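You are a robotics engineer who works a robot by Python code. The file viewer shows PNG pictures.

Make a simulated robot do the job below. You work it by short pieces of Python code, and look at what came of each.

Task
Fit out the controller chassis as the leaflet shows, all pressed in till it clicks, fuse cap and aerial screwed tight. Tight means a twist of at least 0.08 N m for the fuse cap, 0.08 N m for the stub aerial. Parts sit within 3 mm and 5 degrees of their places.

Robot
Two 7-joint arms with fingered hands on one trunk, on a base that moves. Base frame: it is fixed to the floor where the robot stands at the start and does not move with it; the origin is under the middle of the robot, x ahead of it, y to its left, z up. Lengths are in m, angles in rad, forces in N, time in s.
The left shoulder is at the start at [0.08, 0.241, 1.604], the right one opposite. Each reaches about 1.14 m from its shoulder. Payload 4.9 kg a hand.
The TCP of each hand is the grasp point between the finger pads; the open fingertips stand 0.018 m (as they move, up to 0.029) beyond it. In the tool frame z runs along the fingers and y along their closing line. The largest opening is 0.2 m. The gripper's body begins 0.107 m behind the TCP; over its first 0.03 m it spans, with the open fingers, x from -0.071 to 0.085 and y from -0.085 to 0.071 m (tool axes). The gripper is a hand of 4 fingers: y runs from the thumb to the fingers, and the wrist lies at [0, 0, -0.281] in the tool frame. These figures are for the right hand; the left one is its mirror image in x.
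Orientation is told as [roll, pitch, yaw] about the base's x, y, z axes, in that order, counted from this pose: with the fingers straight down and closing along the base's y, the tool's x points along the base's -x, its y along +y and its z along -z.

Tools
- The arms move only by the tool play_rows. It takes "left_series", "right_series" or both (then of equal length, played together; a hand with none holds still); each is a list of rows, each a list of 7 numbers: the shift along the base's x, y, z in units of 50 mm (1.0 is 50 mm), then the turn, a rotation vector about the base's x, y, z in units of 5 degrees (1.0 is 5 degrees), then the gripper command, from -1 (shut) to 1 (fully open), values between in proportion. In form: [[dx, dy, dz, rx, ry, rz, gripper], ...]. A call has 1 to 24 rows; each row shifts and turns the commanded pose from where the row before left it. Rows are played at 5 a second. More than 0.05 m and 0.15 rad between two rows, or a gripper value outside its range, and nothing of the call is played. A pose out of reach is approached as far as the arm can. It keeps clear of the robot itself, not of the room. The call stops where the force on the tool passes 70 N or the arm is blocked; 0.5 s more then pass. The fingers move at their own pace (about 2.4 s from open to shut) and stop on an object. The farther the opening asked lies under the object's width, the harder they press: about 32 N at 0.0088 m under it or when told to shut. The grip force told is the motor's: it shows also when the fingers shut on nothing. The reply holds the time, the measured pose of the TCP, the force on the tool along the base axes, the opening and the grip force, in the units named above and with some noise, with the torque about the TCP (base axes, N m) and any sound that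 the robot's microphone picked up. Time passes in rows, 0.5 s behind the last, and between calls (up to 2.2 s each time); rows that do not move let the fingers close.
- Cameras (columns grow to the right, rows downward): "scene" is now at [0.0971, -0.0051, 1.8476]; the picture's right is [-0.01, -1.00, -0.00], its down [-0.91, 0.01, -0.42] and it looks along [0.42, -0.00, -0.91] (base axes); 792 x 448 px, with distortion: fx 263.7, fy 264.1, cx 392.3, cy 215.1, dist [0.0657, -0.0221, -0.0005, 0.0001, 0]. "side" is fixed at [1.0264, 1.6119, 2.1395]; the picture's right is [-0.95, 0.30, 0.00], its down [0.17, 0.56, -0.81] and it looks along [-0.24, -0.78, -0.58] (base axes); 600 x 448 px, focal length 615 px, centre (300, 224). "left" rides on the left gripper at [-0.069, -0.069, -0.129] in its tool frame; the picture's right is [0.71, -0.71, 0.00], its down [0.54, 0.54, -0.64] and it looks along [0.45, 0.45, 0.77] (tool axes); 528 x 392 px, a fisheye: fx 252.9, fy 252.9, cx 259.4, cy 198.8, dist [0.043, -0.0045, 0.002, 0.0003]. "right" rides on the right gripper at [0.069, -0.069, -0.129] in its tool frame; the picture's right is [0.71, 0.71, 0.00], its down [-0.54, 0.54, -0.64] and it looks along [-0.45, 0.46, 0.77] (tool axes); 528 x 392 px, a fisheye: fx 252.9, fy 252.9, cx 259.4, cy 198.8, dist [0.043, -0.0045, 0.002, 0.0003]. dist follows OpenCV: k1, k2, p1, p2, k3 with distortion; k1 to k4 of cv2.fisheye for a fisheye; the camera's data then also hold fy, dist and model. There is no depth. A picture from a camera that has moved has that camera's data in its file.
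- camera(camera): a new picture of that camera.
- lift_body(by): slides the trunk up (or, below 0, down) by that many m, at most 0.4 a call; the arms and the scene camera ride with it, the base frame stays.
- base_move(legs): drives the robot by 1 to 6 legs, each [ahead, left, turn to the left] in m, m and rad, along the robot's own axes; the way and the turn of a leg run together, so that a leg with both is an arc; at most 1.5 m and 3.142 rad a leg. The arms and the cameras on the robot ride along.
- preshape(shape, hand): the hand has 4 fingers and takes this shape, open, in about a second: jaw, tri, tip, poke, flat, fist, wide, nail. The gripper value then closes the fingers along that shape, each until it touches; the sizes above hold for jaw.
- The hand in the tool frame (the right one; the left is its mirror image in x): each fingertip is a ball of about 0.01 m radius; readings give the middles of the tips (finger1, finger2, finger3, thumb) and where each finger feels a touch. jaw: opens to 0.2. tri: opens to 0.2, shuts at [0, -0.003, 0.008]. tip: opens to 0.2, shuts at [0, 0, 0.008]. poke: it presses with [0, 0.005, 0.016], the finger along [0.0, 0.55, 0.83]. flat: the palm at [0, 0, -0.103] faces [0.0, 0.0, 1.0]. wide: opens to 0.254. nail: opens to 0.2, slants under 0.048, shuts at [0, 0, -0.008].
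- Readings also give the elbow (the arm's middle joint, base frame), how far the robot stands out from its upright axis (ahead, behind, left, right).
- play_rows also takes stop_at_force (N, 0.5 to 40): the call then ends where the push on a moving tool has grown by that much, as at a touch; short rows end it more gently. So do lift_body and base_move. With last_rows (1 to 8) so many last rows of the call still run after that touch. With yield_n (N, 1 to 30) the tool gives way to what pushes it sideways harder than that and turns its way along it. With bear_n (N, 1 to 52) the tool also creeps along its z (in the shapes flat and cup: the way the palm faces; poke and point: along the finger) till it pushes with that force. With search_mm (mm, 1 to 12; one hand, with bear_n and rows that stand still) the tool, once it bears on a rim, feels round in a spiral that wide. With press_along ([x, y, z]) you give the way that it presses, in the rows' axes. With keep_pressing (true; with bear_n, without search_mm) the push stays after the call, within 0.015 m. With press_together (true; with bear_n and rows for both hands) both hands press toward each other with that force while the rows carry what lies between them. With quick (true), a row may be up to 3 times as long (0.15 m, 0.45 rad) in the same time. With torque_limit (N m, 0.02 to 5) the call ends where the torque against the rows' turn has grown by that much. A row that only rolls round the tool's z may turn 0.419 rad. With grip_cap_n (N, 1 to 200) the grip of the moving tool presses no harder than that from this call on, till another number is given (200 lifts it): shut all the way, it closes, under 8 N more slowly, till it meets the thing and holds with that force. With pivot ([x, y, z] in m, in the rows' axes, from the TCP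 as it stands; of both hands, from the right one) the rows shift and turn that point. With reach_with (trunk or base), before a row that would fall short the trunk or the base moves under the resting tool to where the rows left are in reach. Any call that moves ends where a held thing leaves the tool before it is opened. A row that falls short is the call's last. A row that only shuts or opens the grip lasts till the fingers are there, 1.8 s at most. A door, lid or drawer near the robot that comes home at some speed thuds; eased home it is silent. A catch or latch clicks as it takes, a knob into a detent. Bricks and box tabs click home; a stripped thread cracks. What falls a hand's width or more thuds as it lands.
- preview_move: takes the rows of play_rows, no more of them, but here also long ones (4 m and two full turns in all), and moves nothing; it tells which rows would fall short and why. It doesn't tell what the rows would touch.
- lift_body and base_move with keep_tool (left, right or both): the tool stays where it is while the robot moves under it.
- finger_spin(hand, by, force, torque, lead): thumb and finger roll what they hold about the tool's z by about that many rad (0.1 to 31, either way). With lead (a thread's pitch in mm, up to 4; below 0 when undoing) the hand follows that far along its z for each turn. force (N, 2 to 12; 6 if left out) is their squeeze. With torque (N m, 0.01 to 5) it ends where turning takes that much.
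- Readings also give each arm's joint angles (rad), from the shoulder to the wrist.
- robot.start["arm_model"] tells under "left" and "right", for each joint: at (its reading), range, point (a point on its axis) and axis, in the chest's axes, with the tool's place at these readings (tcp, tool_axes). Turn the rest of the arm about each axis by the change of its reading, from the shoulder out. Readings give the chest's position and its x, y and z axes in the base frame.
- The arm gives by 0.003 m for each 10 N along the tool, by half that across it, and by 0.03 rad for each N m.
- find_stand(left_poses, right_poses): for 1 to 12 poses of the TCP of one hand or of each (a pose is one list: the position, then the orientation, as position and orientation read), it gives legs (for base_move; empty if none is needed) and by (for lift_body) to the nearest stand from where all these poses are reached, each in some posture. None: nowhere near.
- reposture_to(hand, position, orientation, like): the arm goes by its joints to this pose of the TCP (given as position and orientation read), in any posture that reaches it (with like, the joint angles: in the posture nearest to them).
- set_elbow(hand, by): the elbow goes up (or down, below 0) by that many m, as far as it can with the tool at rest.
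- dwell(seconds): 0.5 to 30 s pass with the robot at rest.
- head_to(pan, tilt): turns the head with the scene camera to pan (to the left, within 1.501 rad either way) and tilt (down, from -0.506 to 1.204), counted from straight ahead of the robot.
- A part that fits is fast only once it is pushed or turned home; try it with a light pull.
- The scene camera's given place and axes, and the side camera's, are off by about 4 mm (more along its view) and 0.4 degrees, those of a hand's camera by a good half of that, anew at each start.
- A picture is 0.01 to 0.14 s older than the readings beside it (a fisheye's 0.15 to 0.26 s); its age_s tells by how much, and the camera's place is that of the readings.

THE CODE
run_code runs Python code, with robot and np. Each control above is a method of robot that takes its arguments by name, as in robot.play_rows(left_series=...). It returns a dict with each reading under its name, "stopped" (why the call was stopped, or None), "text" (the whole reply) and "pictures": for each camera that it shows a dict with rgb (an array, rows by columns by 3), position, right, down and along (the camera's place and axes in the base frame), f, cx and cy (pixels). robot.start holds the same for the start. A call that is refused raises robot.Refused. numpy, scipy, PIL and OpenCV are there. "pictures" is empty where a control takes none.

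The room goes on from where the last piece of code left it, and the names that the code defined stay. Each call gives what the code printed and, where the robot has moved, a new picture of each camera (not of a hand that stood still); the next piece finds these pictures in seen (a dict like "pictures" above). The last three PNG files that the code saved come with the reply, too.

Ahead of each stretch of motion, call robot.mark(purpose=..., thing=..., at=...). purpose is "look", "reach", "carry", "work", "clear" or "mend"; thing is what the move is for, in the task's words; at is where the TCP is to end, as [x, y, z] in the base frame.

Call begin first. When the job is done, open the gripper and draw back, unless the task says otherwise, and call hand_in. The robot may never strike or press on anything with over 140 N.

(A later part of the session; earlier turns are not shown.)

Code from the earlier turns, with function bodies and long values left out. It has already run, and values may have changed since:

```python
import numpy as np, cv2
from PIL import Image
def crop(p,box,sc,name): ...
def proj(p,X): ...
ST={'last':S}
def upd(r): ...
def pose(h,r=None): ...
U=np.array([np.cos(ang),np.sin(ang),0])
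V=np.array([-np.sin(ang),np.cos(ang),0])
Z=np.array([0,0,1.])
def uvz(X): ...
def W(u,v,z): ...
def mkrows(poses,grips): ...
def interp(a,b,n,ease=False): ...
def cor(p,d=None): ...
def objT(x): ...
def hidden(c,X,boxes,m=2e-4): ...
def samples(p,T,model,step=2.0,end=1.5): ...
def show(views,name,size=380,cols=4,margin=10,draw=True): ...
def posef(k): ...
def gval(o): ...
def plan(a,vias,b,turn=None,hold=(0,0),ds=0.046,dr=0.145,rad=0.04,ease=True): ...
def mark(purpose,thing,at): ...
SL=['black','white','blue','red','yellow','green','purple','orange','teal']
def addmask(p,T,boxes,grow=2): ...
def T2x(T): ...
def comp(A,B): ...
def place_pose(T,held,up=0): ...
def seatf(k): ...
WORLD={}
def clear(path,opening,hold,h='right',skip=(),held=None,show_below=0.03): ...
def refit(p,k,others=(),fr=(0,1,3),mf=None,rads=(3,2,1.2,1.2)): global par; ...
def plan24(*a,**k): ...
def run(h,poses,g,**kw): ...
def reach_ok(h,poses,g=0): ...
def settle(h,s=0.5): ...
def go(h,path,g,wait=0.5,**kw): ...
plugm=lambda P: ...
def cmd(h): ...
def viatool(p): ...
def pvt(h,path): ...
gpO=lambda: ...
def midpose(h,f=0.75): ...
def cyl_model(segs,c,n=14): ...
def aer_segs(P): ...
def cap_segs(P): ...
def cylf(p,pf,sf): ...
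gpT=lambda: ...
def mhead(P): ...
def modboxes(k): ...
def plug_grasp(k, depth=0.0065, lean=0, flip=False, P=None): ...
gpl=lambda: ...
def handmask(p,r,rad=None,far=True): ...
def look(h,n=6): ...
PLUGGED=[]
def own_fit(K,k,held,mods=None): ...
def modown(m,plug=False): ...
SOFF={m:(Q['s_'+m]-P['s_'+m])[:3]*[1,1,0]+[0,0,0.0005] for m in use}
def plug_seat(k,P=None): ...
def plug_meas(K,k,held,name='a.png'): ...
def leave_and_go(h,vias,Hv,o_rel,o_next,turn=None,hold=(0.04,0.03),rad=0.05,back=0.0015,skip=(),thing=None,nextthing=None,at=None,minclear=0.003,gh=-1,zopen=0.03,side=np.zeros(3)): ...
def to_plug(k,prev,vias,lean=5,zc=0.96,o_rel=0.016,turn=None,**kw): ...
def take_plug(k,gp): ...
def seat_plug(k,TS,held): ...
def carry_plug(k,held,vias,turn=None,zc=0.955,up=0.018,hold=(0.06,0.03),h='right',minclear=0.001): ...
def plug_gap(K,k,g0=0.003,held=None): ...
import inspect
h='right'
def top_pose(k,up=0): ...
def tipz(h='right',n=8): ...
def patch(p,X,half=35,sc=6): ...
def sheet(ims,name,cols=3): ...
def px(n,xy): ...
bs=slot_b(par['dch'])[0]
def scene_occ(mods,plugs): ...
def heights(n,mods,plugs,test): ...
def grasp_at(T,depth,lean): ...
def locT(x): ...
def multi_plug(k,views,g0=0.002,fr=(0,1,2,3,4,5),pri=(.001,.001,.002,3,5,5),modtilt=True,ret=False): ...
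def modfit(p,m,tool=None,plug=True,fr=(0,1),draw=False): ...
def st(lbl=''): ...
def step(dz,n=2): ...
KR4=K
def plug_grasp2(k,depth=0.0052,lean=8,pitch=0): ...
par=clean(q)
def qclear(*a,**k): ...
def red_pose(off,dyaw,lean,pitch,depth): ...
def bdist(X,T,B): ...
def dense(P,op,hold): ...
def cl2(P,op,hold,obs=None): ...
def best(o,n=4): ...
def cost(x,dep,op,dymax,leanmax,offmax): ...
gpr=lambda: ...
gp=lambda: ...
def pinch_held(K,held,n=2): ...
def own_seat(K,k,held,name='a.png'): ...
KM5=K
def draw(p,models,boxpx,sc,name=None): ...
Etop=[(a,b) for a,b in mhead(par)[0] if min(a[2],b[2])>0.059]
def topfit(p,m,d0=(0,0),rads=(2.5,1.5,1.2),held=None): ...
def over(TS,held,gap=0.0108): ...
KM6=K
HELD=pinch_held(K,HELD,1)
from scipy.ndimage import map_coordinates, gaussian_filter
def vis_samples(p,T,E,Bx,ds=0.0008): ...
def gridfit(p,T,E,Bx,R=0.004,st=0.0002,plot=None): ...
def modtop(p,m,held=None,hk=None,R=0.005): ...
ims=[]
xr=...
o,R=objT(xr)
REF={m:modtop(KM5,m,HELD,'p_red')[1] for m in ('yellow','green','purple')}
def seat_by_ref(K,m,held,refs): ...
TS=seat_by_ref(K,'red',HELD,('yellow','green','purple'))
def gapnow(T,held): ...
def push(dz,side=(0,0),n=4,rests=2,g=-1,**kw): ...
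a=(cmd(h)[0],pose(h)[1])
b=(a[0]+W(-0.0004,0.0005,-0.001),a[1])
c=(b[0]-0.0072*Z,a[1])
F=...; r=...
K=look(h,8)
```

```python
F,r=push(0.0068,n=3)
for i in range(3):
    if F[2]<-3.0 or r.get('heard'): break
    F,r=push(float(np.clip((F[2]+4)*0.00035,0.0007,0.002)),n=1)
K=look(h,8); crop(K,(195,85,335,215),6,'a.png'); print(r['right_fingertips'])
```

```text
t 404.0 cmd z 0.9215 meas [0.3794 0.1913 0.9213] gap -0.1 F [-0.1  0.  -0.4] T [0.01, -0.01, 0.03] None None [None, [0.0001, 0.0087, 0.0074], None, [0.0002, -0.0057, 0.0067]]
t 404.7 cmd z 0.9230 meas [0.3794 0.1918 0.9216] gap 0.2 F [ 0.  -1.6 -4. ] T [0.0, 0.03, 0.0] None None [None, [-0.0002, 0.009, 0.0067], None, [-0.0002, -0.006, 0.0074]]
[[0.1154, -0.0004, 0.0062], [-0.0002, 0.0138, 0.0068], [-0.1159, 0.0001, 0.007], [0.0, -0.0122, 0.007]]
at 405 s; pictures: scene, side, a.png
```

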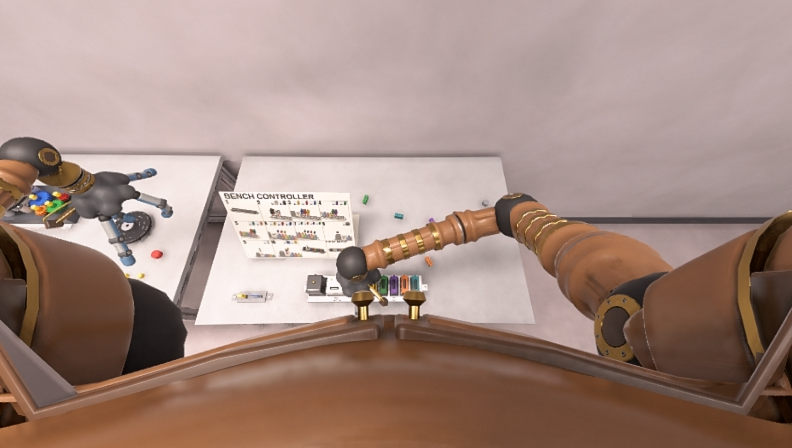

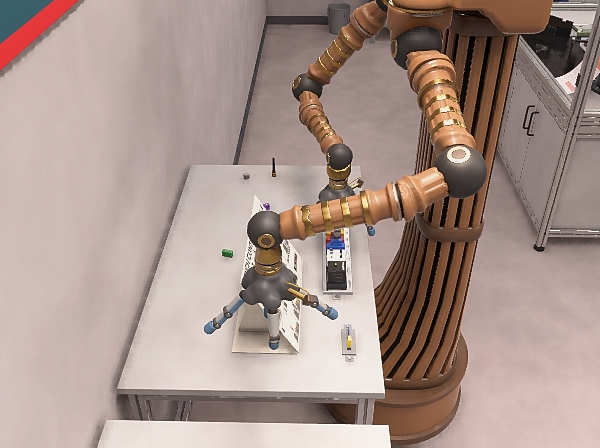

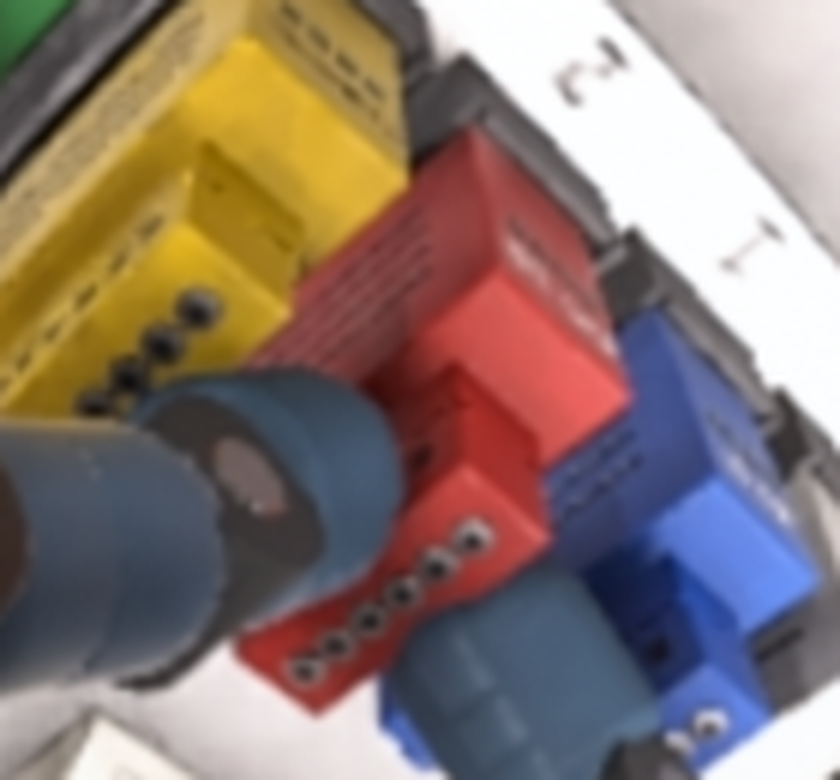

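```python
PLUGGED.append('p_red'); SOFF['red']=np.array([-0.0003,-0.0012,0.0002]); WORLD['p_red']=(plug_seat('p_red'),modboxes('p_red'))
a=(cmd(h)[0],pose(h)[1]); b=(a[0]-0.0013*Z,a[1])
mark('clear','red plug',b[0]+0.02*Z)
r=run(h,[a,b,b,b],[-1,gval(0.016),gval(0.016)]); print(r['right_fingertips'],r['right_touch'],r['right_finger_force'])
```

```text
t 405.8 uvz [0.3797 0.1926 0.9226] psi 0.8 z [ 0.003  0.036 -0.999] F [-1.1 -0.7  1.3] mean [-0.9 -0.4  0.4] T [ 0.04 -0.02  0.  ] open 0.0158 grip 0.1
   | right_touch: [-, [0.0002, 0.0224, 0.0049], -, [0.0005, -0.0178, 0.0054]]
[[0.1172, 0.0003, 0.005], [0.0, 0.0163, 0.0069], [-0.1171, 0.0005, 0.0058], [-0.0004, -0.0157, 0.0074]] [None, [0.0002, 0.0224, 0.0049], None, [0.0005, -0.0178, 0.0054]] 0.1
at 406 s; pictures: scene, right, side
```

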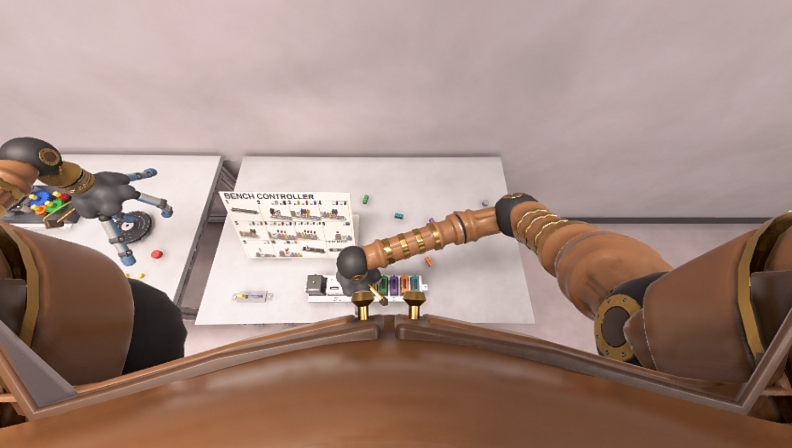

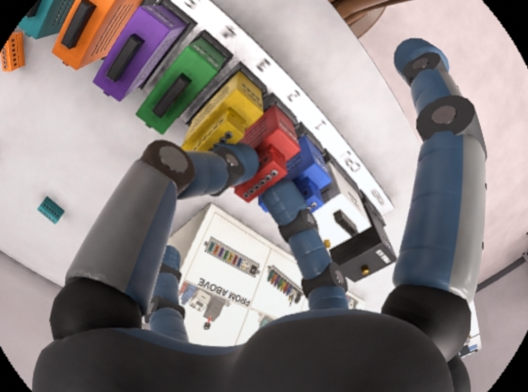

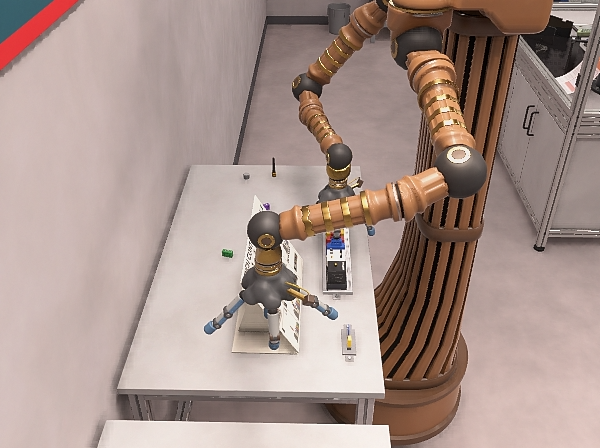

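```python
a=(cmd(h)[0],pose(h)[1]); b=(a[0]+0.006*Z,a[1]); c=(a[0]+0.017*Z,a[1])
r=run(h,[a]+interp(a,b,2)+interp(b,c,2),gval(0.016),stop_at_force=4.5)
K=look(h,10); KM7=K
v=[]
for k in ('p_blue','p_red','p_yellow'): v+=multi_plug(k,[K],g0=0.0,fr=(0,1,3,4,5))
show(v,'a.png',400,margin=8)
```

```text
t 407.1 uvz [0.3794 0.1929 0.9384] psi 0.8 z [ 0.002  0.034 -0.999] F [ 0.2  0.5 -0.7] mean None T [-0.01 -0.01  0.03] open 0.0153 grip 0.0
p_blue a,b,gap [-0.1  0.2  0. ] yaw,lean(right+),pitch [-0.5 -2.1 -0.3] [(65, 0.38)] mod shift [array([1.3, 1.6])]
p_red a,b,gap [0.6 0.1 0. ] yaw,lean(right+),pitch [ 0.7 -0.9  3. ] [(65, 0.27)] mod shift [array([-0.6,  0.6])]
p_yellow a,b,gap [0.2 0.4 0. ] yaw,lean(right+),pitch [0.7 0.6 1. ] [(82, 0.19)] mod shift [array([ 0.7, -0.2])]
at 407 s; pictures: scene, right, side, a.png
```

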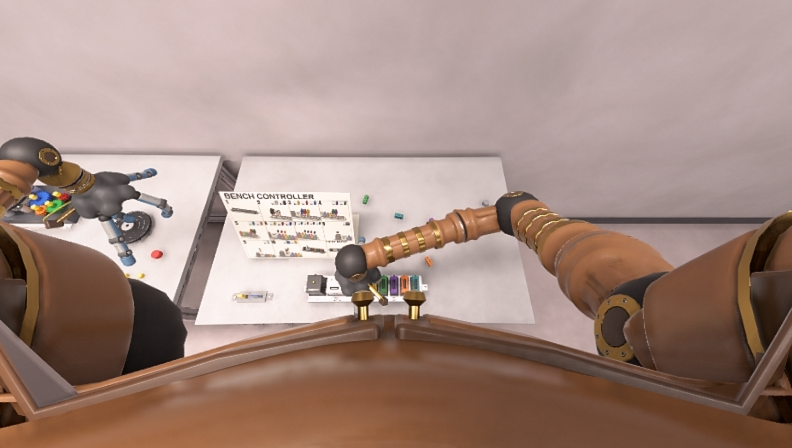

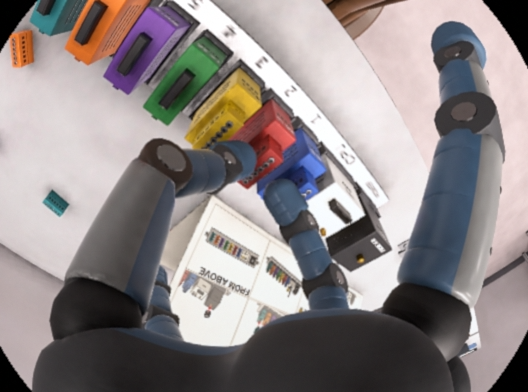

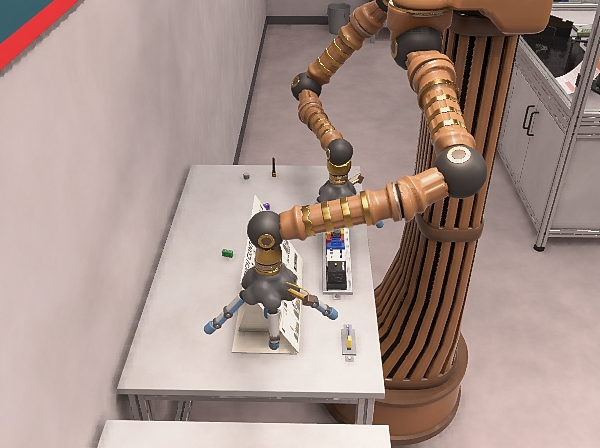

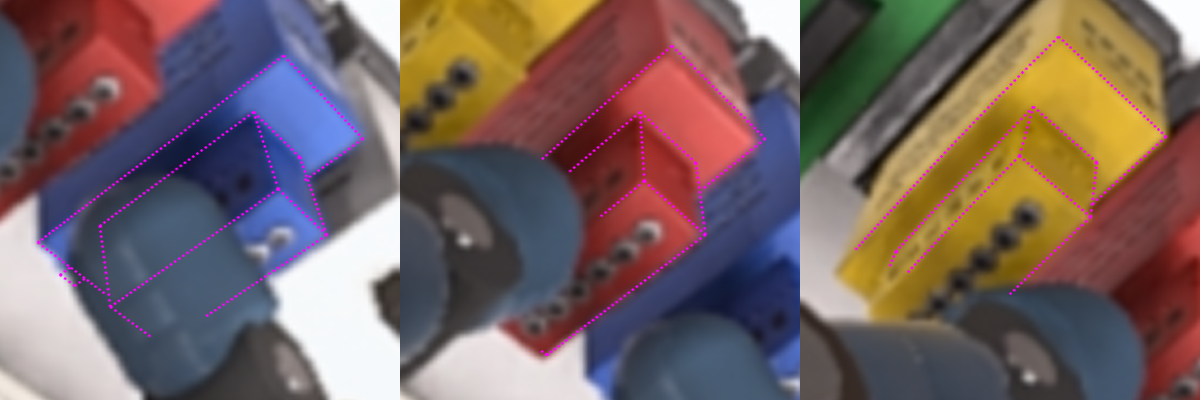

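```python
gp=lambda:plug_grasp2('p_green',pitch=1); G=gp(); Hv=(G[0]+0.026*Z,G[1]); WORLD['p_green']=(posef('p_green')(par),modboxes('p_green'))
a=(cmd(h)[0],pose(h)[1])
path=plan24(a,[W(0.385,0.185,0.965),W(0.53,0.07,0.965),W(0.72,0.09,0.93),W(0.7485,0.19,0.895)],Hv,hold=(0.015,0.03),rad=0.05)
o=clear(path[1:],0.029,False,show_below=0.03); assert min(o.values())>0.005 and reach_ok(h,path)
mark('reach','green plug',G[0])
r=run(h,path,[gval(0.016)]+[gval(0.029)]*(len(path)-2)); K=settle(h)
print('q',ST['last']['right_joint angles'],'elbow',uvz(ST['last']['right_elbow']))
refit(K,'p_green',mf=plugm)
if not r.get('heard') and not r['stopped']:
    HELD=take_plug('p_green',gp); K=look(h,6); HELD=pinch_held(K,HELD)
    show([(viatool(K),[(comp(K['tool'],HELD),plugm(par))])],'a.png',400,margin=25)
```

```text
clear: {'p_green': 0.0146, 'p_yellow': 0.0201, 'p_red': 0.0234, 'p_blue': 0.025, 'table': 0.0284}
t 410.2 uvz [0.7479 0.1995 0.8719] psi -15.9 z [ 0.023  0.136 -0.99 ] F [0.1 0.3 1.2] mean None T [-0.02 -0.03 -0.02] open 0.0281 grip 0.0
q [0.173, 0.899, -1.716, 1.154, 1.011, -1.068, -0.155] elbow [ 0.5505 -0.1727  1.322 ]
p_green [  0.7485   0.2014   0.8226 -15.7806] -> [  0.7493   0.202    0.8226 -15.6883] [(72, 0.14)]
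t 412.4 uvz [0.7497 0.2005 0.8439] psi -16.0 z [ 0.023  0.135 -0.991] F [-0.9 -0.4  0.3] mean [ 0.3  0.2 -0.1] T [-0.01  0.03  0.  ] open 0.0281 grip 0.2
p_green [  0.7493   0.202    0.8226 -15.6883] -> [  0.7482   0.2005   0.8226 -16.3221] [(101, 0.2)]
   to go (tool) [ 0.0013 -0.0013 -0.0026] dpsi -0.4
   delta [ 0.4 -0.2 -2.6] rot [-0.016  0.003 -0.003]
t 414.5 uvz [0.7488 0.2003 0.8469] psi -16.0 z [ 0.023  0.135 -0.991] F [-0.3  1.1  0.4] mean [0.1 0.1 0.3] T [-0.    0.04 -0.01] open 0.0105 grip 31.5
   | right_touch: [-, [-0.0003, 0.0062, 0.0075], -, [-0.0001, -0.0077, 0.0071]]
p_green [  0.7482   0.2005   0.8226 -16.3221] -> [  0.7496   0.2004   0.8226 -16.0103] [(68, 0.32)]
   after closing, off (tool) [-0.0008 -0.0008  0.0004]
   held [-0.001  -0.003   0.0241] [[0.0003, 0.0129, 0.0072], [-0.0002, -0.0139, 0.0077]]
plug [  0.7496   0.2005   0.8227 -15.9661   0.4942   0.0445] pinch in plug frame [-0.0008  0.0003  0.0167]
at 415 s; pictures: scene, right, side, a.png
```

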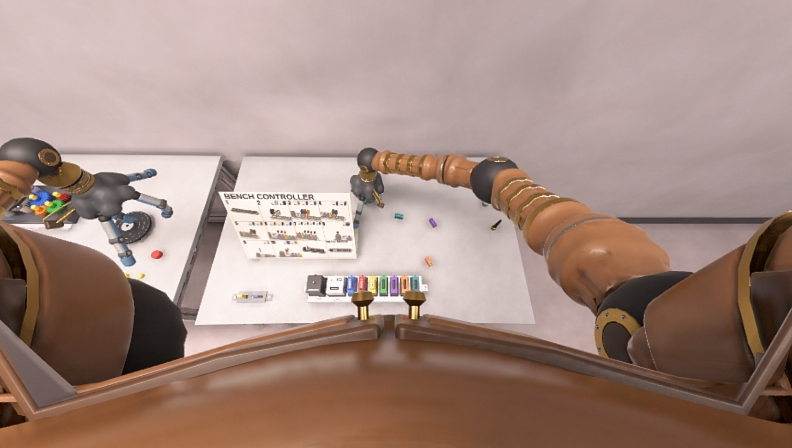

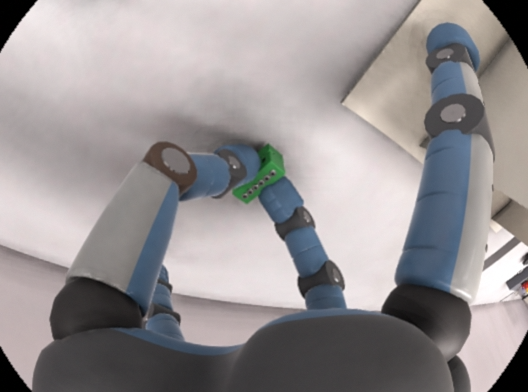

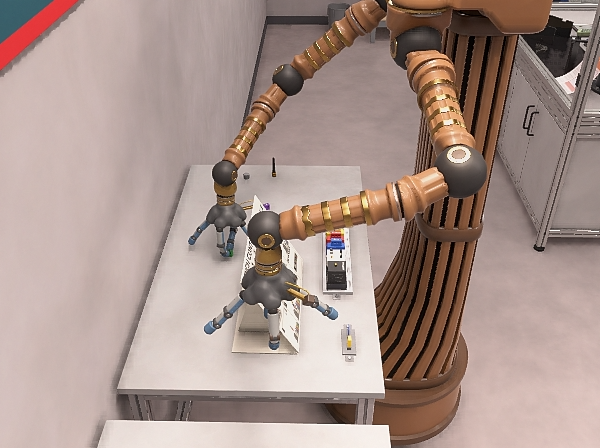

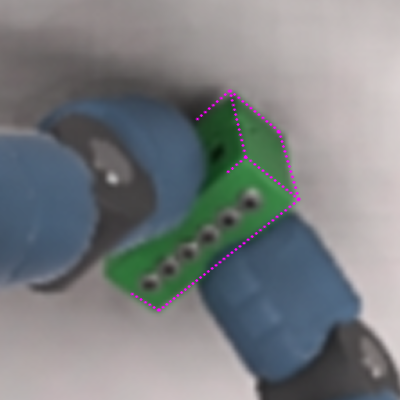

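```python
REF={}
for m in ('yellow','green','purple','orange','teal'):
    ds_=[modtop(p,m)[1] for p in (KR4,KM7)]+[modtop(p,m,HELD,'p_red')[1] for p in (KM5,KM6)]
    REF[m]=np.array(ds_)
base=np.mean([REF[m] for m in ('green','purple','orange')],0)
for m in REF: print(m,(REF[m]-base).round(1).tolist()); 
cm=base.mean(0); print('common',base.round(1).tolist())
REF={m:np.median(REF[m]-base,0)+cm for m in REF}; print(REF)
for m in ('green','purple','orange','teal'): SOFF[m]=np.r_[REF[m]/1e3,0.0003]
WORLD.pop('p_green')
def carry2(k,held,vias,up=0.0125,hold=(0.03,0.035),zc=0.972):
    a=(cmd(h)[0],pose(h)[1]); H=place_pose(plug_seat(k),held,up)
    path=plan24(a,vias+[W(*uvz(H[0])[:2],zc)],H,hold=hold,rad=0.05)
    if len(path)<24: path=path[:-2]+interp(path[-3],path[-1],3)
    o=clear(path[1:],0.008,True,h,skip=[k],held=(held,modboxes(k)[0])); assert min(o.values())>0.002
    mark('carry',k[2:]+' plug',H[0]-up*Z); K=go(h,path,-1); return K
K=carry2('p_green',HELD,[W(0.749,0.19,0.885),W(0.72,0.09,0.93),W(0.52,0.08,0.975)])
HELD=pinch_held(K,HELD); TS=seat_by_ref(K,'green',HELD,('purple','orange','teal')); own=modtop(K,'green',HELD,'p_green')
print('plug-seat',T2x(comp(K['tool'],HELD))-T2x(TS),'own-ref',(own[0]-T2x(TS))[:2])
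draw(viatool(K),[((TS[0]-0.06*Z,TS[1]),Etop,(255,0,255)),(comp(K['tool'],HELD),plugm(par)[0],(255,255,0))],(215,85,315,212),7,'a.png')
```

```text
yellow [[-0.4, -0.2], [-0.6, 0.0], [-0.4, -0.5], [-0.5, -0.3]]
green [[0.2, -0.8], [0.4, -0.6], [0.2, -0.9], [0.1, -1.1]]
purple [[-0.4, 0.4], [-0.4, 0.4], [-0.4, 0.5], [-0.7, 0.5]]
orange [[0.2, 0.4], [0.0, 0.2], [0.2, 0.5], [0.5, 0.7]]
teal [[0.2, 0.0], [0.2, -0.6], [0.2, -0.3], [-0.5, 0.1]]
common [[0.2, 0.6], [0.6, 0.2], [-0.6, -0.5], [1.5, 1.1]]
{'yellow': array([-0.0167,  0.1   ]), 'green': array([ 0.6167, -0.5   ]), 'purple': array([0.0167, 0.8   ]), 'orange': array([0.6167, 0.8   ]), 'teal': array([0.6167, 0.2   ])}
clear: {'green': 0.0054, 'p_yellow': 0.0098, 'purple': 0.0184, 'yellow': 0.0205, 'leafback': 0.0241, 'table': 0.0255}
t 417.8 uvz [0.3769 0.1164 0.9328] psi -0.1 z [-0.023  0.125 -0.992] F [ 0.7 -0.5  0.1] mean None T [-0.02  0.03  0.01] open 0.0105 grip 31.7
   | right_touch: [-, [0.0001, 0.0071, 0.0071], -, [0.0, -0.0081, 0.0069]]
   err [-0.0025 -0.0011 -0.0004] q [0.674, 0.82, -2.347, 2.129, 0.538, -1.367, 0.26] elbow [ 0.46 -0.33  1.28]
plug [ 0.3778  0.1166  0.9087 -0.5864  0.4992  0.9387] pinch in plug frame [-0.0009  0.0002  0.0166]
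plug-seat [-0.0024 -0.0017  0.0122 -0.5359  0.4992  0.9387] own-ref [ 0.0003 -0.0001]
at 418 s; pictures: scene, right, side, a.png
```

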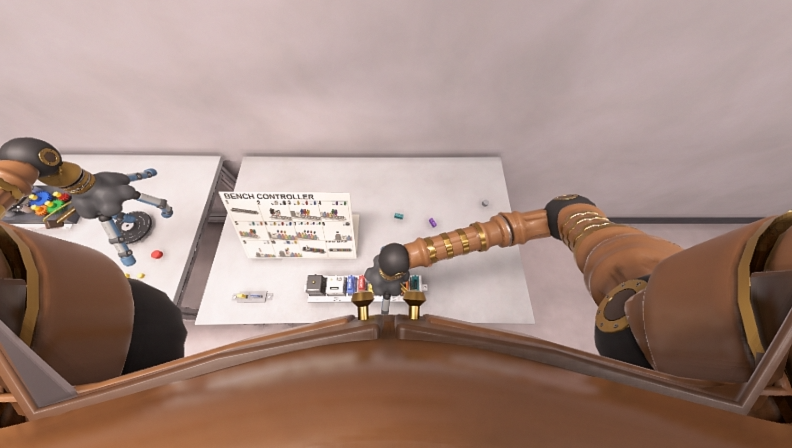

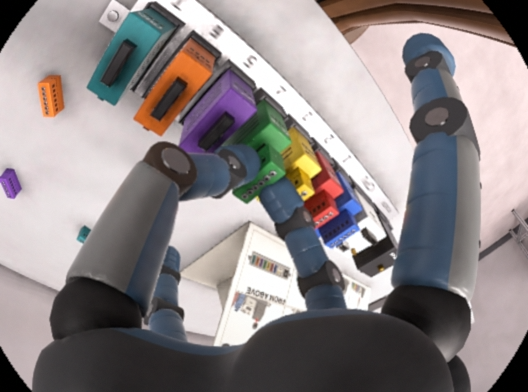

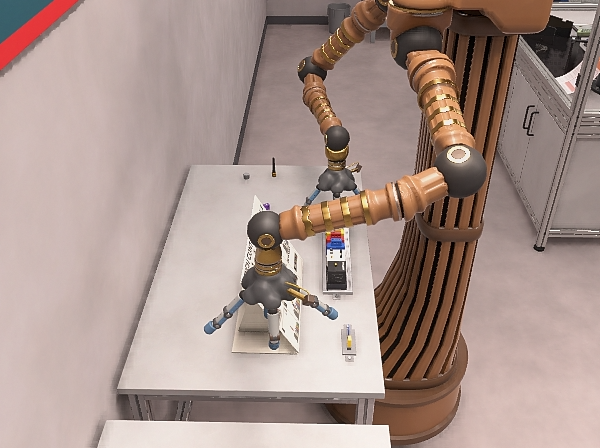

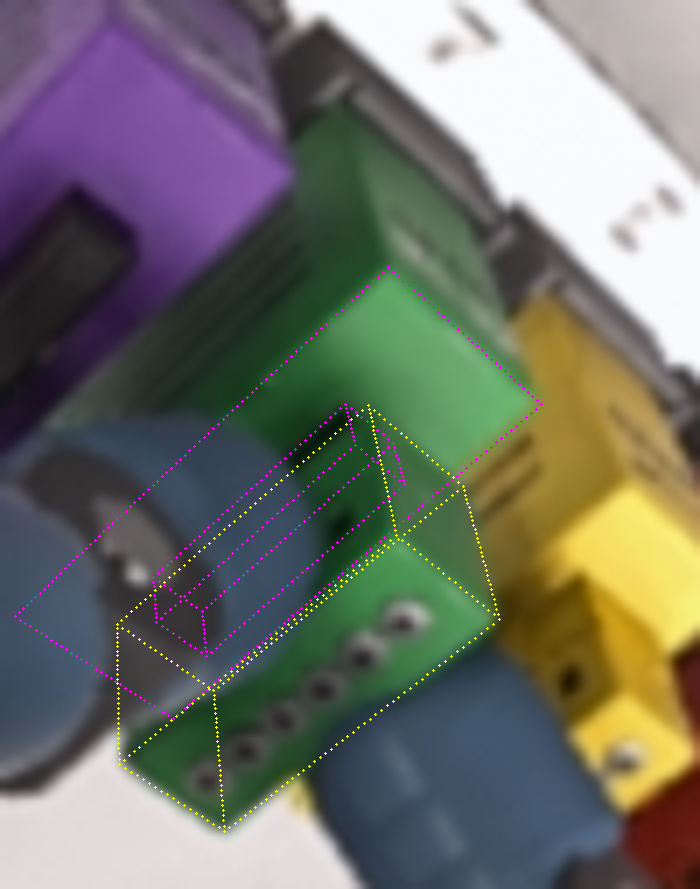

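```python
def align(k,refs,K,tol=0.0008,own_w=0.4):
    global TS
    m=k[2:]
    for it in range(3):
        x=modtop(K,m,HELD,k)[0]; x[2]+=0.06
        if refs:
            xr=T2x(seat_by_ref(K,m,HELD,refs)); dd=x[:2]-xr[:2]; x=xr; x[:2]+=np.where(abs(dd)<0.0009,own_w*dd,0); print('   own-ref',dd)
        TS=objT(x); m_=pose(h); d=T2x(comp(m_,HELD))-x; print('   plug-seat',d,'meas-cmd',uvz(m_[0]-cmd(h)[0]))
        if max(abs(d[:2]))<tol or it==2: return d
        g=0.0105 if it==0 else 0.0100; P=place_pose(TS,HELD,g); mc=uvz(m_[0]-cmd(h)[0])
        sh=-d[:2]+np.clip(0.4*mc[:2],-0.001,0.001)*(it==0); sh*=0.85
        R_=P[1] if it==0 else m_[1]; c=comp(m_,HELD)[0]+W(sh[0],sh[1],min(0,g-d[2])); b=(c-R_@HELD[0],R_)
        r=run(h,[m_,b,b],-1); K=look(h,10)
def seat3(k,d,side=(0,0),rim=0.008):
    mark('work',k[2:]+' plug',place_pose(TS,HELD)[0])
    a=(cmd(h)[0],pose(h)[1]); g0=d[2]-0.5*(pose(h)[0][2]-a[0][2]); b=(a[0]+W(-0.5*d[0],-0.5*d[1],-0.001),a[1]); c=(b[0]-(g0-0.001-0.002)*Z,a[1])
    r=run(h,[a,b]+interp(b,c,3)+[c,c],-1); F=uvz(np.array(r['right_mean force'])); g=gapnow(TS,HELD); print('   gap',g,F)
    if not(F[2]<11 and g<0.0068): print('ON RIM?'); return False
    heard=r.get('heard')
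    F,r=push(-0.0075,side,4); heard=heard or r.get('heard')
    if not heard and F[2]<16: F,r=push(-0.002,n=1); heard=r.get('heard')
    if 'snap' not in str(heard): print('NO SNAP'); return False
    F,r=push(float(F[2]*0.00036+0.0008),n=3)
    for i in range(3):
        if F[2]<-2.8 or r.get('heard'): break
        F,r=push(float(np.clip((F[2]+3.8)*0.00036,0.0007,0.002)),n=1)
    ok=F[2]<-2.8 and gapnow(TS,HELD)<0.0022 and not r.get('heard'); print('holds',ok)
    if ok: PLUGGED.append(k); WORLD[k]=(plug_seat(k),modboxes(k))
    return ok
d=align('p_green',('purple','orange','teal'),K)
if max(abs(d[:2]))<0.0011: seat3('p_green',d)
K=look(h,8); crop(K,(195,85,335,215),6,'a.png')
```

```text
own-ref [ 0.0003 -0.0001]
   plug-seat [-0.0025 -0.0017  0.0122 -0.5359  0.4992  0.9387] meas-cmd [-0.0019 -0.0008 -0.0005]
t 419.0 uvz [0.3792 0.118  0.9303] psi 0.5 z [-0.004  0.124 -0.992] F [0.9 0.6 0.5] mean None T [-0.   -0.05  0.02] open 0.0105 grip 31.8
   | right_touch: [-, [0.0005, 0.0055, 0.0073], -, [-0.0004, -0.0076, 0.0066]]
   own-ref [ 0.0002 -0.0005]
   plug-seat [-0.0009  0.0006  0.0097 -0.0717  0.3395 -0.2089] meas-cmd [-0.0013 -0.0007 -0.0016]
t 419.7 uvz [0.381  0.1165 0.9321] psi 0.5 z [-0.003  0.124 -0.992] F [-0.3  0.2  0.2] mean None T [ 0.01 -0.01 -0.05] open 0.0105 grip 32.9
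   | right_touch: [-, [-0.0002, 0.0062, 0.0076], -, [0.0001, -0.0078, 0.0065]]
   own-ref [0.0001 0.0007]
   plug-seat [ 0.0009 -0.0004  0.0115 -0.0715  0.3401 -0.2662] meas-cmd [-0.0003 -0.0017  0.0002]
t 420.9 uvz [0.3802 0.1174 0.9261] psi 0.5 z [-0.003  0.124 -0.992] F [-1.3 -1.   8.1] mean [-0.5 -0.9  8.2] T [-0.03 -0.    0.03] open 0.0109 grip 32.5
   | right_touch: [-, [0.0, 0.0073, 0.007], -, [0.0, -0.008, 0.0067]]
   gap 0.005492174993989907 [-0.5492 -0.9038  8.16  ]
t 422.2 cmd z 0.9146 meas [0.3779 0.1181 0.92  ] gap -0.6 F [-0.7 -1.5 13.9] T [-0.05, 0.08, -0.03] snap None [None, [0.0006, 0.0084, 0.0073], None, [-0.0004, -0.0066, 0.0071]]
t 423.3 cmd z 0.9202 meas [0.38   0.1185 0.9213] gap 0.7 F [-1.7 -1.2  2.3] T [-0.02, 0.02, 0.02] None None [None, [-0.0002, 0.0061, 0.0067], None, [0.0002, -0.007, 0.0073]]
t 424.0 cmd z 0.9222 meas [0.3804 0.1183 0.9217] gap 1.1 F [-2.3 -1.2 -1.2] T [-0.02, 0.03, 0.03] None None [None, [-0.0003, 0.0068, 0.007], None, [0.0003, -0.007, 0.0071]]
t 424.7 cmd z 0.9228 meas [0.3804 0.1193 0.9209] gap 0.3 F [-2.8 -2.3 -3.3] T [-0.08, 0.09, 0.0] None None [None, [0.0007, 0.0072, 0.0062], None, [0.0003, -0.0069, 0.0062]]
holds True
at 425 s; pictures: scene, right, side, a.png
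```

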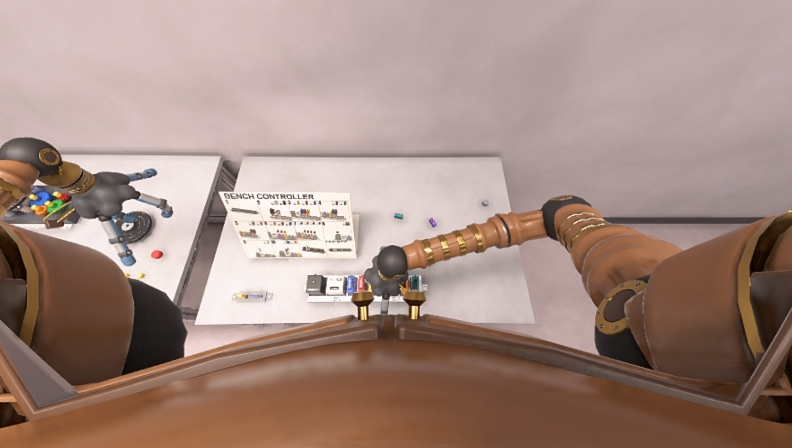

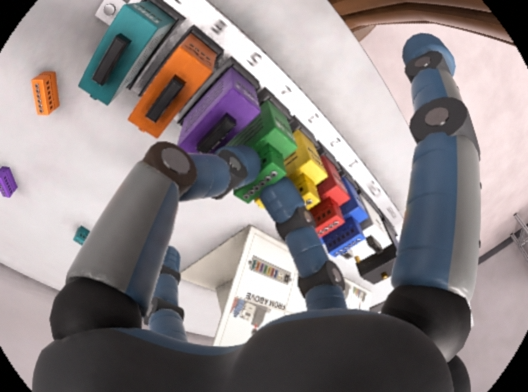

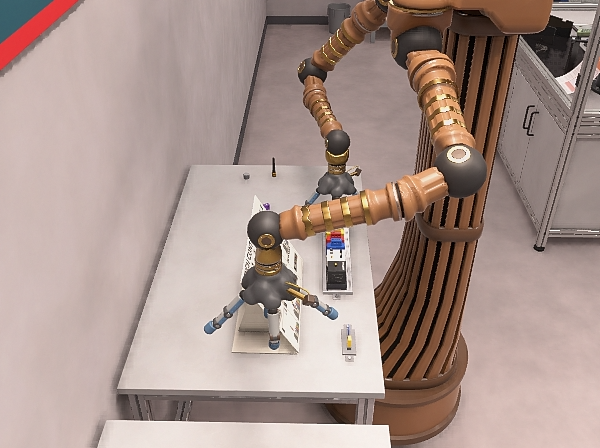

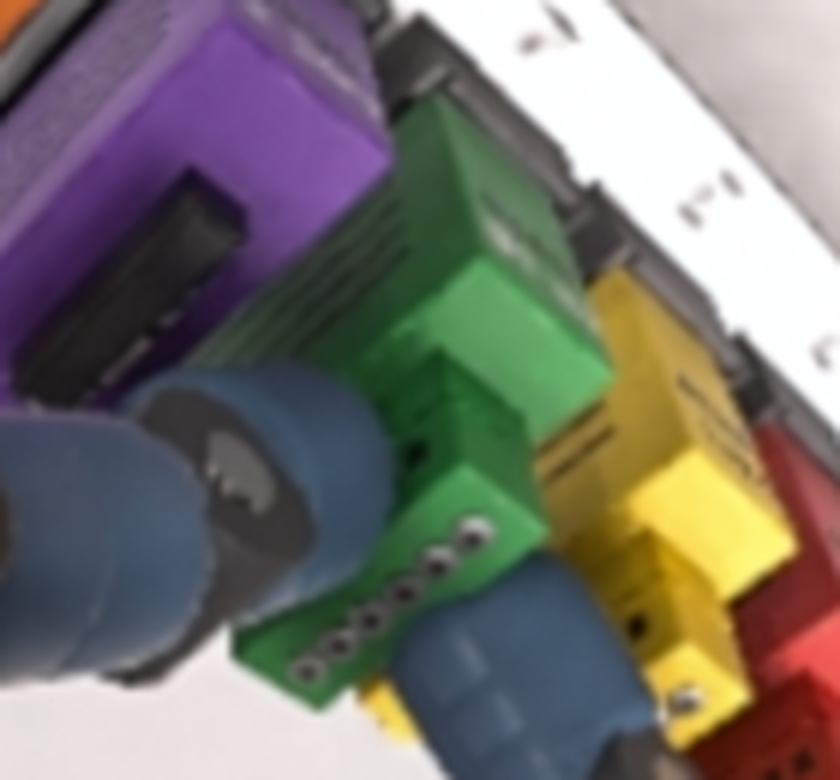

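```python
def let_go(thing,o=0.0165,side=(0,-0.0008),dz=-0.0012):
    a=(cmd(h)[0],pose(h)[1]); b=(a[0]+W(side[0],side[1],dz),a[1]); mark('clear',thing,b[0]+0.03*Z)
    r=run(h,[a,b,b],[-1,gval(o)]); assert r['right_finger_force']<3; return r
def to_next(thing,G,vias,o_rel=0.0165,o_next=0.029,up=0.026,hold=(0.03,0.03),skip=(),turn=None,zc=0.965):
    Hv=(G[0]+up*Z,G[1]); a=(cmd(h)[0],pose(h)[1]); a1=(a[0]+0.004*Z,a[1]); a2=(a[0]+0.014*Z,a[1])
    path=[a,a1]+plan(a2,[W(*uvz(a[0])[:2],zc)]+vias,Hv,hold=hold,rad=0.05,turn=turn); assert len(path)<=25,len(path)
    o=clear(path[3:],o_next,False,skip=skip); o2=clear(path[2:7],o_next,True,skip=skip); assert min(o.values())>0.004 and min(o2.values())>0.002 and reach_ok(h,path)
    mark('reach',thing,G[0]); r=run(h,path,[gval(o_rel)]*3+[gval(o_next)]*(len(path)-4)); assert not r['stopped'] and not r.get('heard')
    K=settle(h); print('   q',ST['last']['right_joint angles']); return K
k='p_purple'; gp=lambda:plug_grasp2(k); G=gp()
o1=clear([G],0.029,False,skip=[k]); o2=clear([G],0.008,True,skip=[k]); assert min(o1.values())>0.0015 and min(o2.values())>0.0015
let_go('green plug')
K=to_next('purple plug',G,[W(0.52,0.0,0.965),W(*uvz(G[0])[:2],0.92)]); refit(K,k,mf=plugm)
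HELD=take_plug(k,gp); K=look(h,6); HELD=pinch_held(K,HELD)
show([(viatool(K),[(comp(K['tool'],HELD),plugm(par))])],'a.png',400,margin=25)
```

```text
clear: {'table': 0.0024}
clear: {'table': 0.0039}
t 425.8 uvz [0.3802 0.118  0.9202] psi 0.5 z [-0.003  0.127 -0.992] F [-0.4  0.1  0. ] mean None T [-0.01  0.03  0.04] open 0.0171 grip 0.0
   | right_touch: [-, [0.0006, 0.0205, 0.007], -, -]
clear: {'p_purple': 0.0146, 'p_green': 0.0219, 'p_yellow': 0.0236, 'table': 0.0284}
clear: {'p_yellow': 0.0056, 'p_green': 0.0083, 'purple': 0.0135, 'yellow': 0.0189, 'green': 0.0192}
t 428.8 uvz [ 0.6403 -0.0827  0.8722] psi 28.9 z [-0.066  0.117 -0.991] F [-0.5  0.2  0.6] mean None T [ 0.02  0.02 -0.01] open 0.0284 grip 0.1
   q [0.777, 1.173, -2.293, 1.662, 1.131, -0.873, -0.922]
p_purple [ 0.6411 -0.0829  0.8226 28.8266] -> [ 0.6412 -0.0818  0.8226 28.9216] [(69, 0.11)]
t 431.0 uvz [ 0.644  -0.0829  0.8443] psi 28.9 z [-0.064  0.117 -0.991] F [ 0.2  0.1 -0.4] mean [ 0.2 -0.   0.1] T [ 0.01 -0.04 -0.01] open 0.0284 grip 0.0
p_purple [ 0.6412 -0.0818  0.8226 28.9216] -> [ 0.6425 -0.0829  0.8226 30.0184] [(103, 0.42)]
   to go (tool) [ 0.0013 -0.0001 -0.0021] dpsi 1.1
   delta [ 1.9  0.2 -1.8] rot [-0.002 -0.003 -0.001]
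t 433.2 uvz [ 0.6431 -0.0831  0.8462] psi 28.8 z [-0.063  0.118 -0.991] F [ 0.1  0.4 -0.4] mean [0.1 0.  0.3] T [ 0.02 -0.    0.02] open 0.011 grip 31.4
   | right_touch: [-, [-0.0007, 0.0076, 0.0074], -, [0.0004, -0.0067, 0.0071]]
p_purple [ 0.6425 -0.0829  0.8226 30.0184] -> [ 0.6423 -0.0822  0.8226 28.3053] [(68, 0.44)]
   after closing, off (tool) [ 0.0002  0.0001 -0.0001]
   held [ 0.0002 -0.002   0.0235] [[-0.0007, 0.013, 0.0077], [0.0003, -0.013, 0.0072]]
plug [ 0.6423 -0.0821  0.8227 28.3278  0.4849  0.1714] pinch in plug frame [ 0.0002 -0.0001  0.0161]
at 433 s; pictures: scene, right, side, a.png
```

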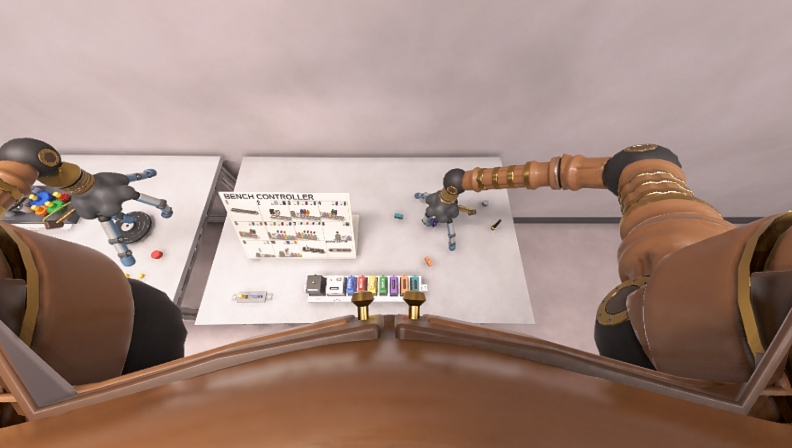

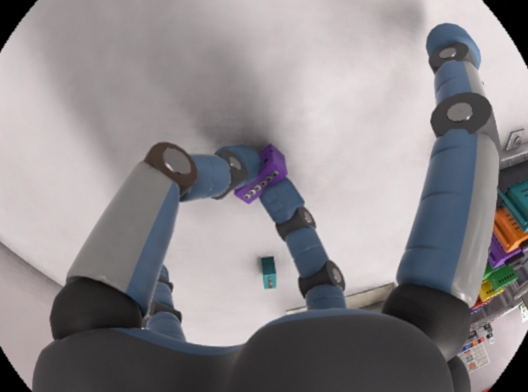

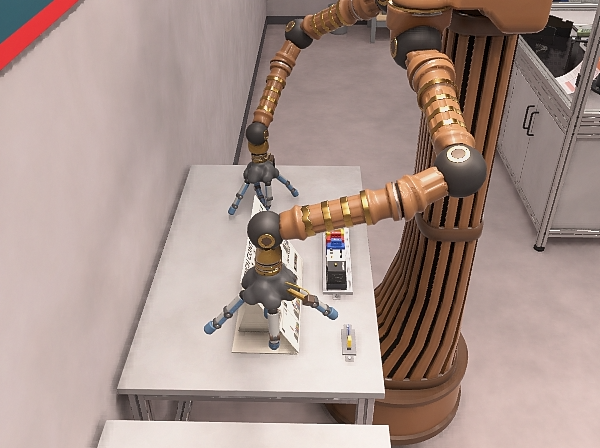

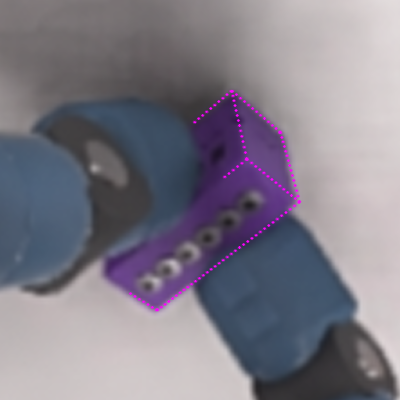

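```python
WORLD.pop('p_purple',None)
a=(cmd(h)[0],pose(h)[1])
for m in ('purple','orange','teal'):
    H=place_pose(plug_seat('p_'+m),HELD,-0.006); pth=plan24(a,[W(*uvz(a[0])[:2],0.93),W(*uvz(H[0])[:2],0.972)],H,hold=(0.06,0.035),rad=0.05); print(m,pvt(h,pth))
print([j['range'] for j in robot.start['arm_model']['right']['joints']] if 'joints' in robot.start['arm_model']['right'] else robot.start['arm_model']['right'])
```

```text
purple every row is in reach
orange every row is in reach
teal right hand would fall short: row 11 (row 11: joint 3 at its end (1 is at the shoulder); short by 0.011 m and 0.0 rad; another posture of the arm reaches the last pose; wi
{'at': [1.49749, 0.56165, -1.02835, 1.64009, 0.50388, -1.90782, -1.93505], 'range': [[-1.8675, 1.8675], [-1.15192, 2.16421], [-2.56563, 2.56563], [0.03491, 2.56563], [-2.86234, 2.86234], [-2.00713, 2.00713], [-3.00197, 3.00197]], 'point': [[0.0743, -0.2368, 0.1113], [0.0747, -0.2371, 0.001], [0.0803, -0.3086, -0.1124], [0.13, -0.491, -0.3653], [0.2506, -0.5582, -0.355], [0.4976, -0.6522, -0.2605], [0.498, -0.6524, -0.3304]], 'axis': [[0.0033, -0.0024, -1.0], [-0.9973, -0.0733, -0.0031], [0.0418, -0.5333, -0.8449], [-0.4633, -0.7596, 0.4565], [0.8802, -0.3345, 0.3367], [-0.356, -0.9345, 0.002], [0.0052, -0.0041, -1.0]], 'slides': [False, False, False, False, False, False, False], 'tcp': [0.4991, -0.6533, -0.5412], 'tool_axes': [[-1.0, -0.0003, -0.0052], [-0.0003, 1.0, -0.0041], [0.0052, -0.0041, -1.0]]}
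at 433 s; pictures: scene, side
```

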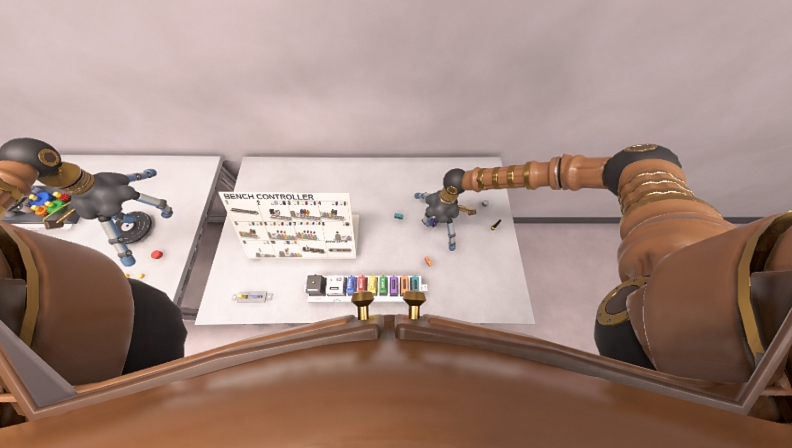

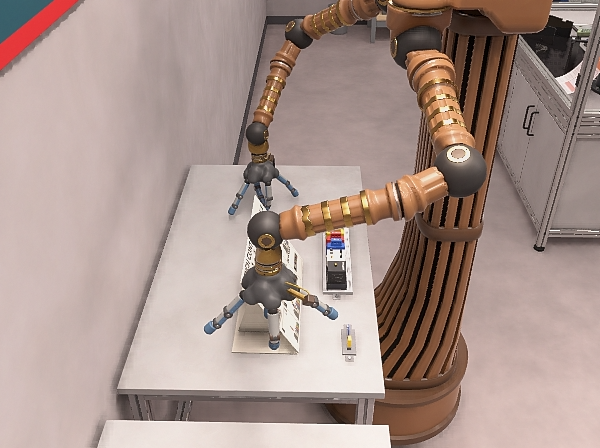

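```python
a=pose(h)
K=carry2(k,HELD,[W(*uvz(a[0])[:2],0.91),W(0.50,0.02,0.972)],hold=(0.05,0.035),up=0.013)
HELD=pinch_held(K,HELD)
d=align(k,('orange','teal'),K,tol=0.001)
K=look(h,8); draw(viatool(K),[((TS[0]-0.06*Z,TS[1]),Etop,(0,255,0)),(comp(K['tool'],HELD),plugm(par)[0],(255,255,0))],(215,85,315,212),7,'a.png')
```

```text
clear: {'purple': 0.0058, 'p_green': 0.0086, 'orange': 0.0187, 'green': 0.0201, 'table': 0.0246}
t 436.0 uvz [0.3797 0.0782 0.9324] psi 0.7 z [ 0.001  0.132 -0.991] F [-0.  -0.5  0.1] mean None T [0. 0. 0.] open 0.011 grip 32.3
   | right_touch: [-, [0.0002, 0.0067, 0.0076], -, [0.0, -0.0068, 0.0068]]
   err [-0.     -0.0016 -0.0004] q [0.803, 0.85, -2.435, 2.18, 0.48, -1.351, 0.204] elbow [ 0.44 -0.37  1.29]
plug [0.3796 0.0793 0.9092 0.2079 1.0585 0.2291] pinch in plug frame [0.0003 0.     0.0161]
   own-ref [0.0002 0.0004]
   plug-seat [-0.0001 -0.0009  0.0127  0.2584  1.0585  0.2291] meas-cmd [-0.0001 -0.0018 -0.0003]
at 437 s; pictures: scene, right, side, a.png
```

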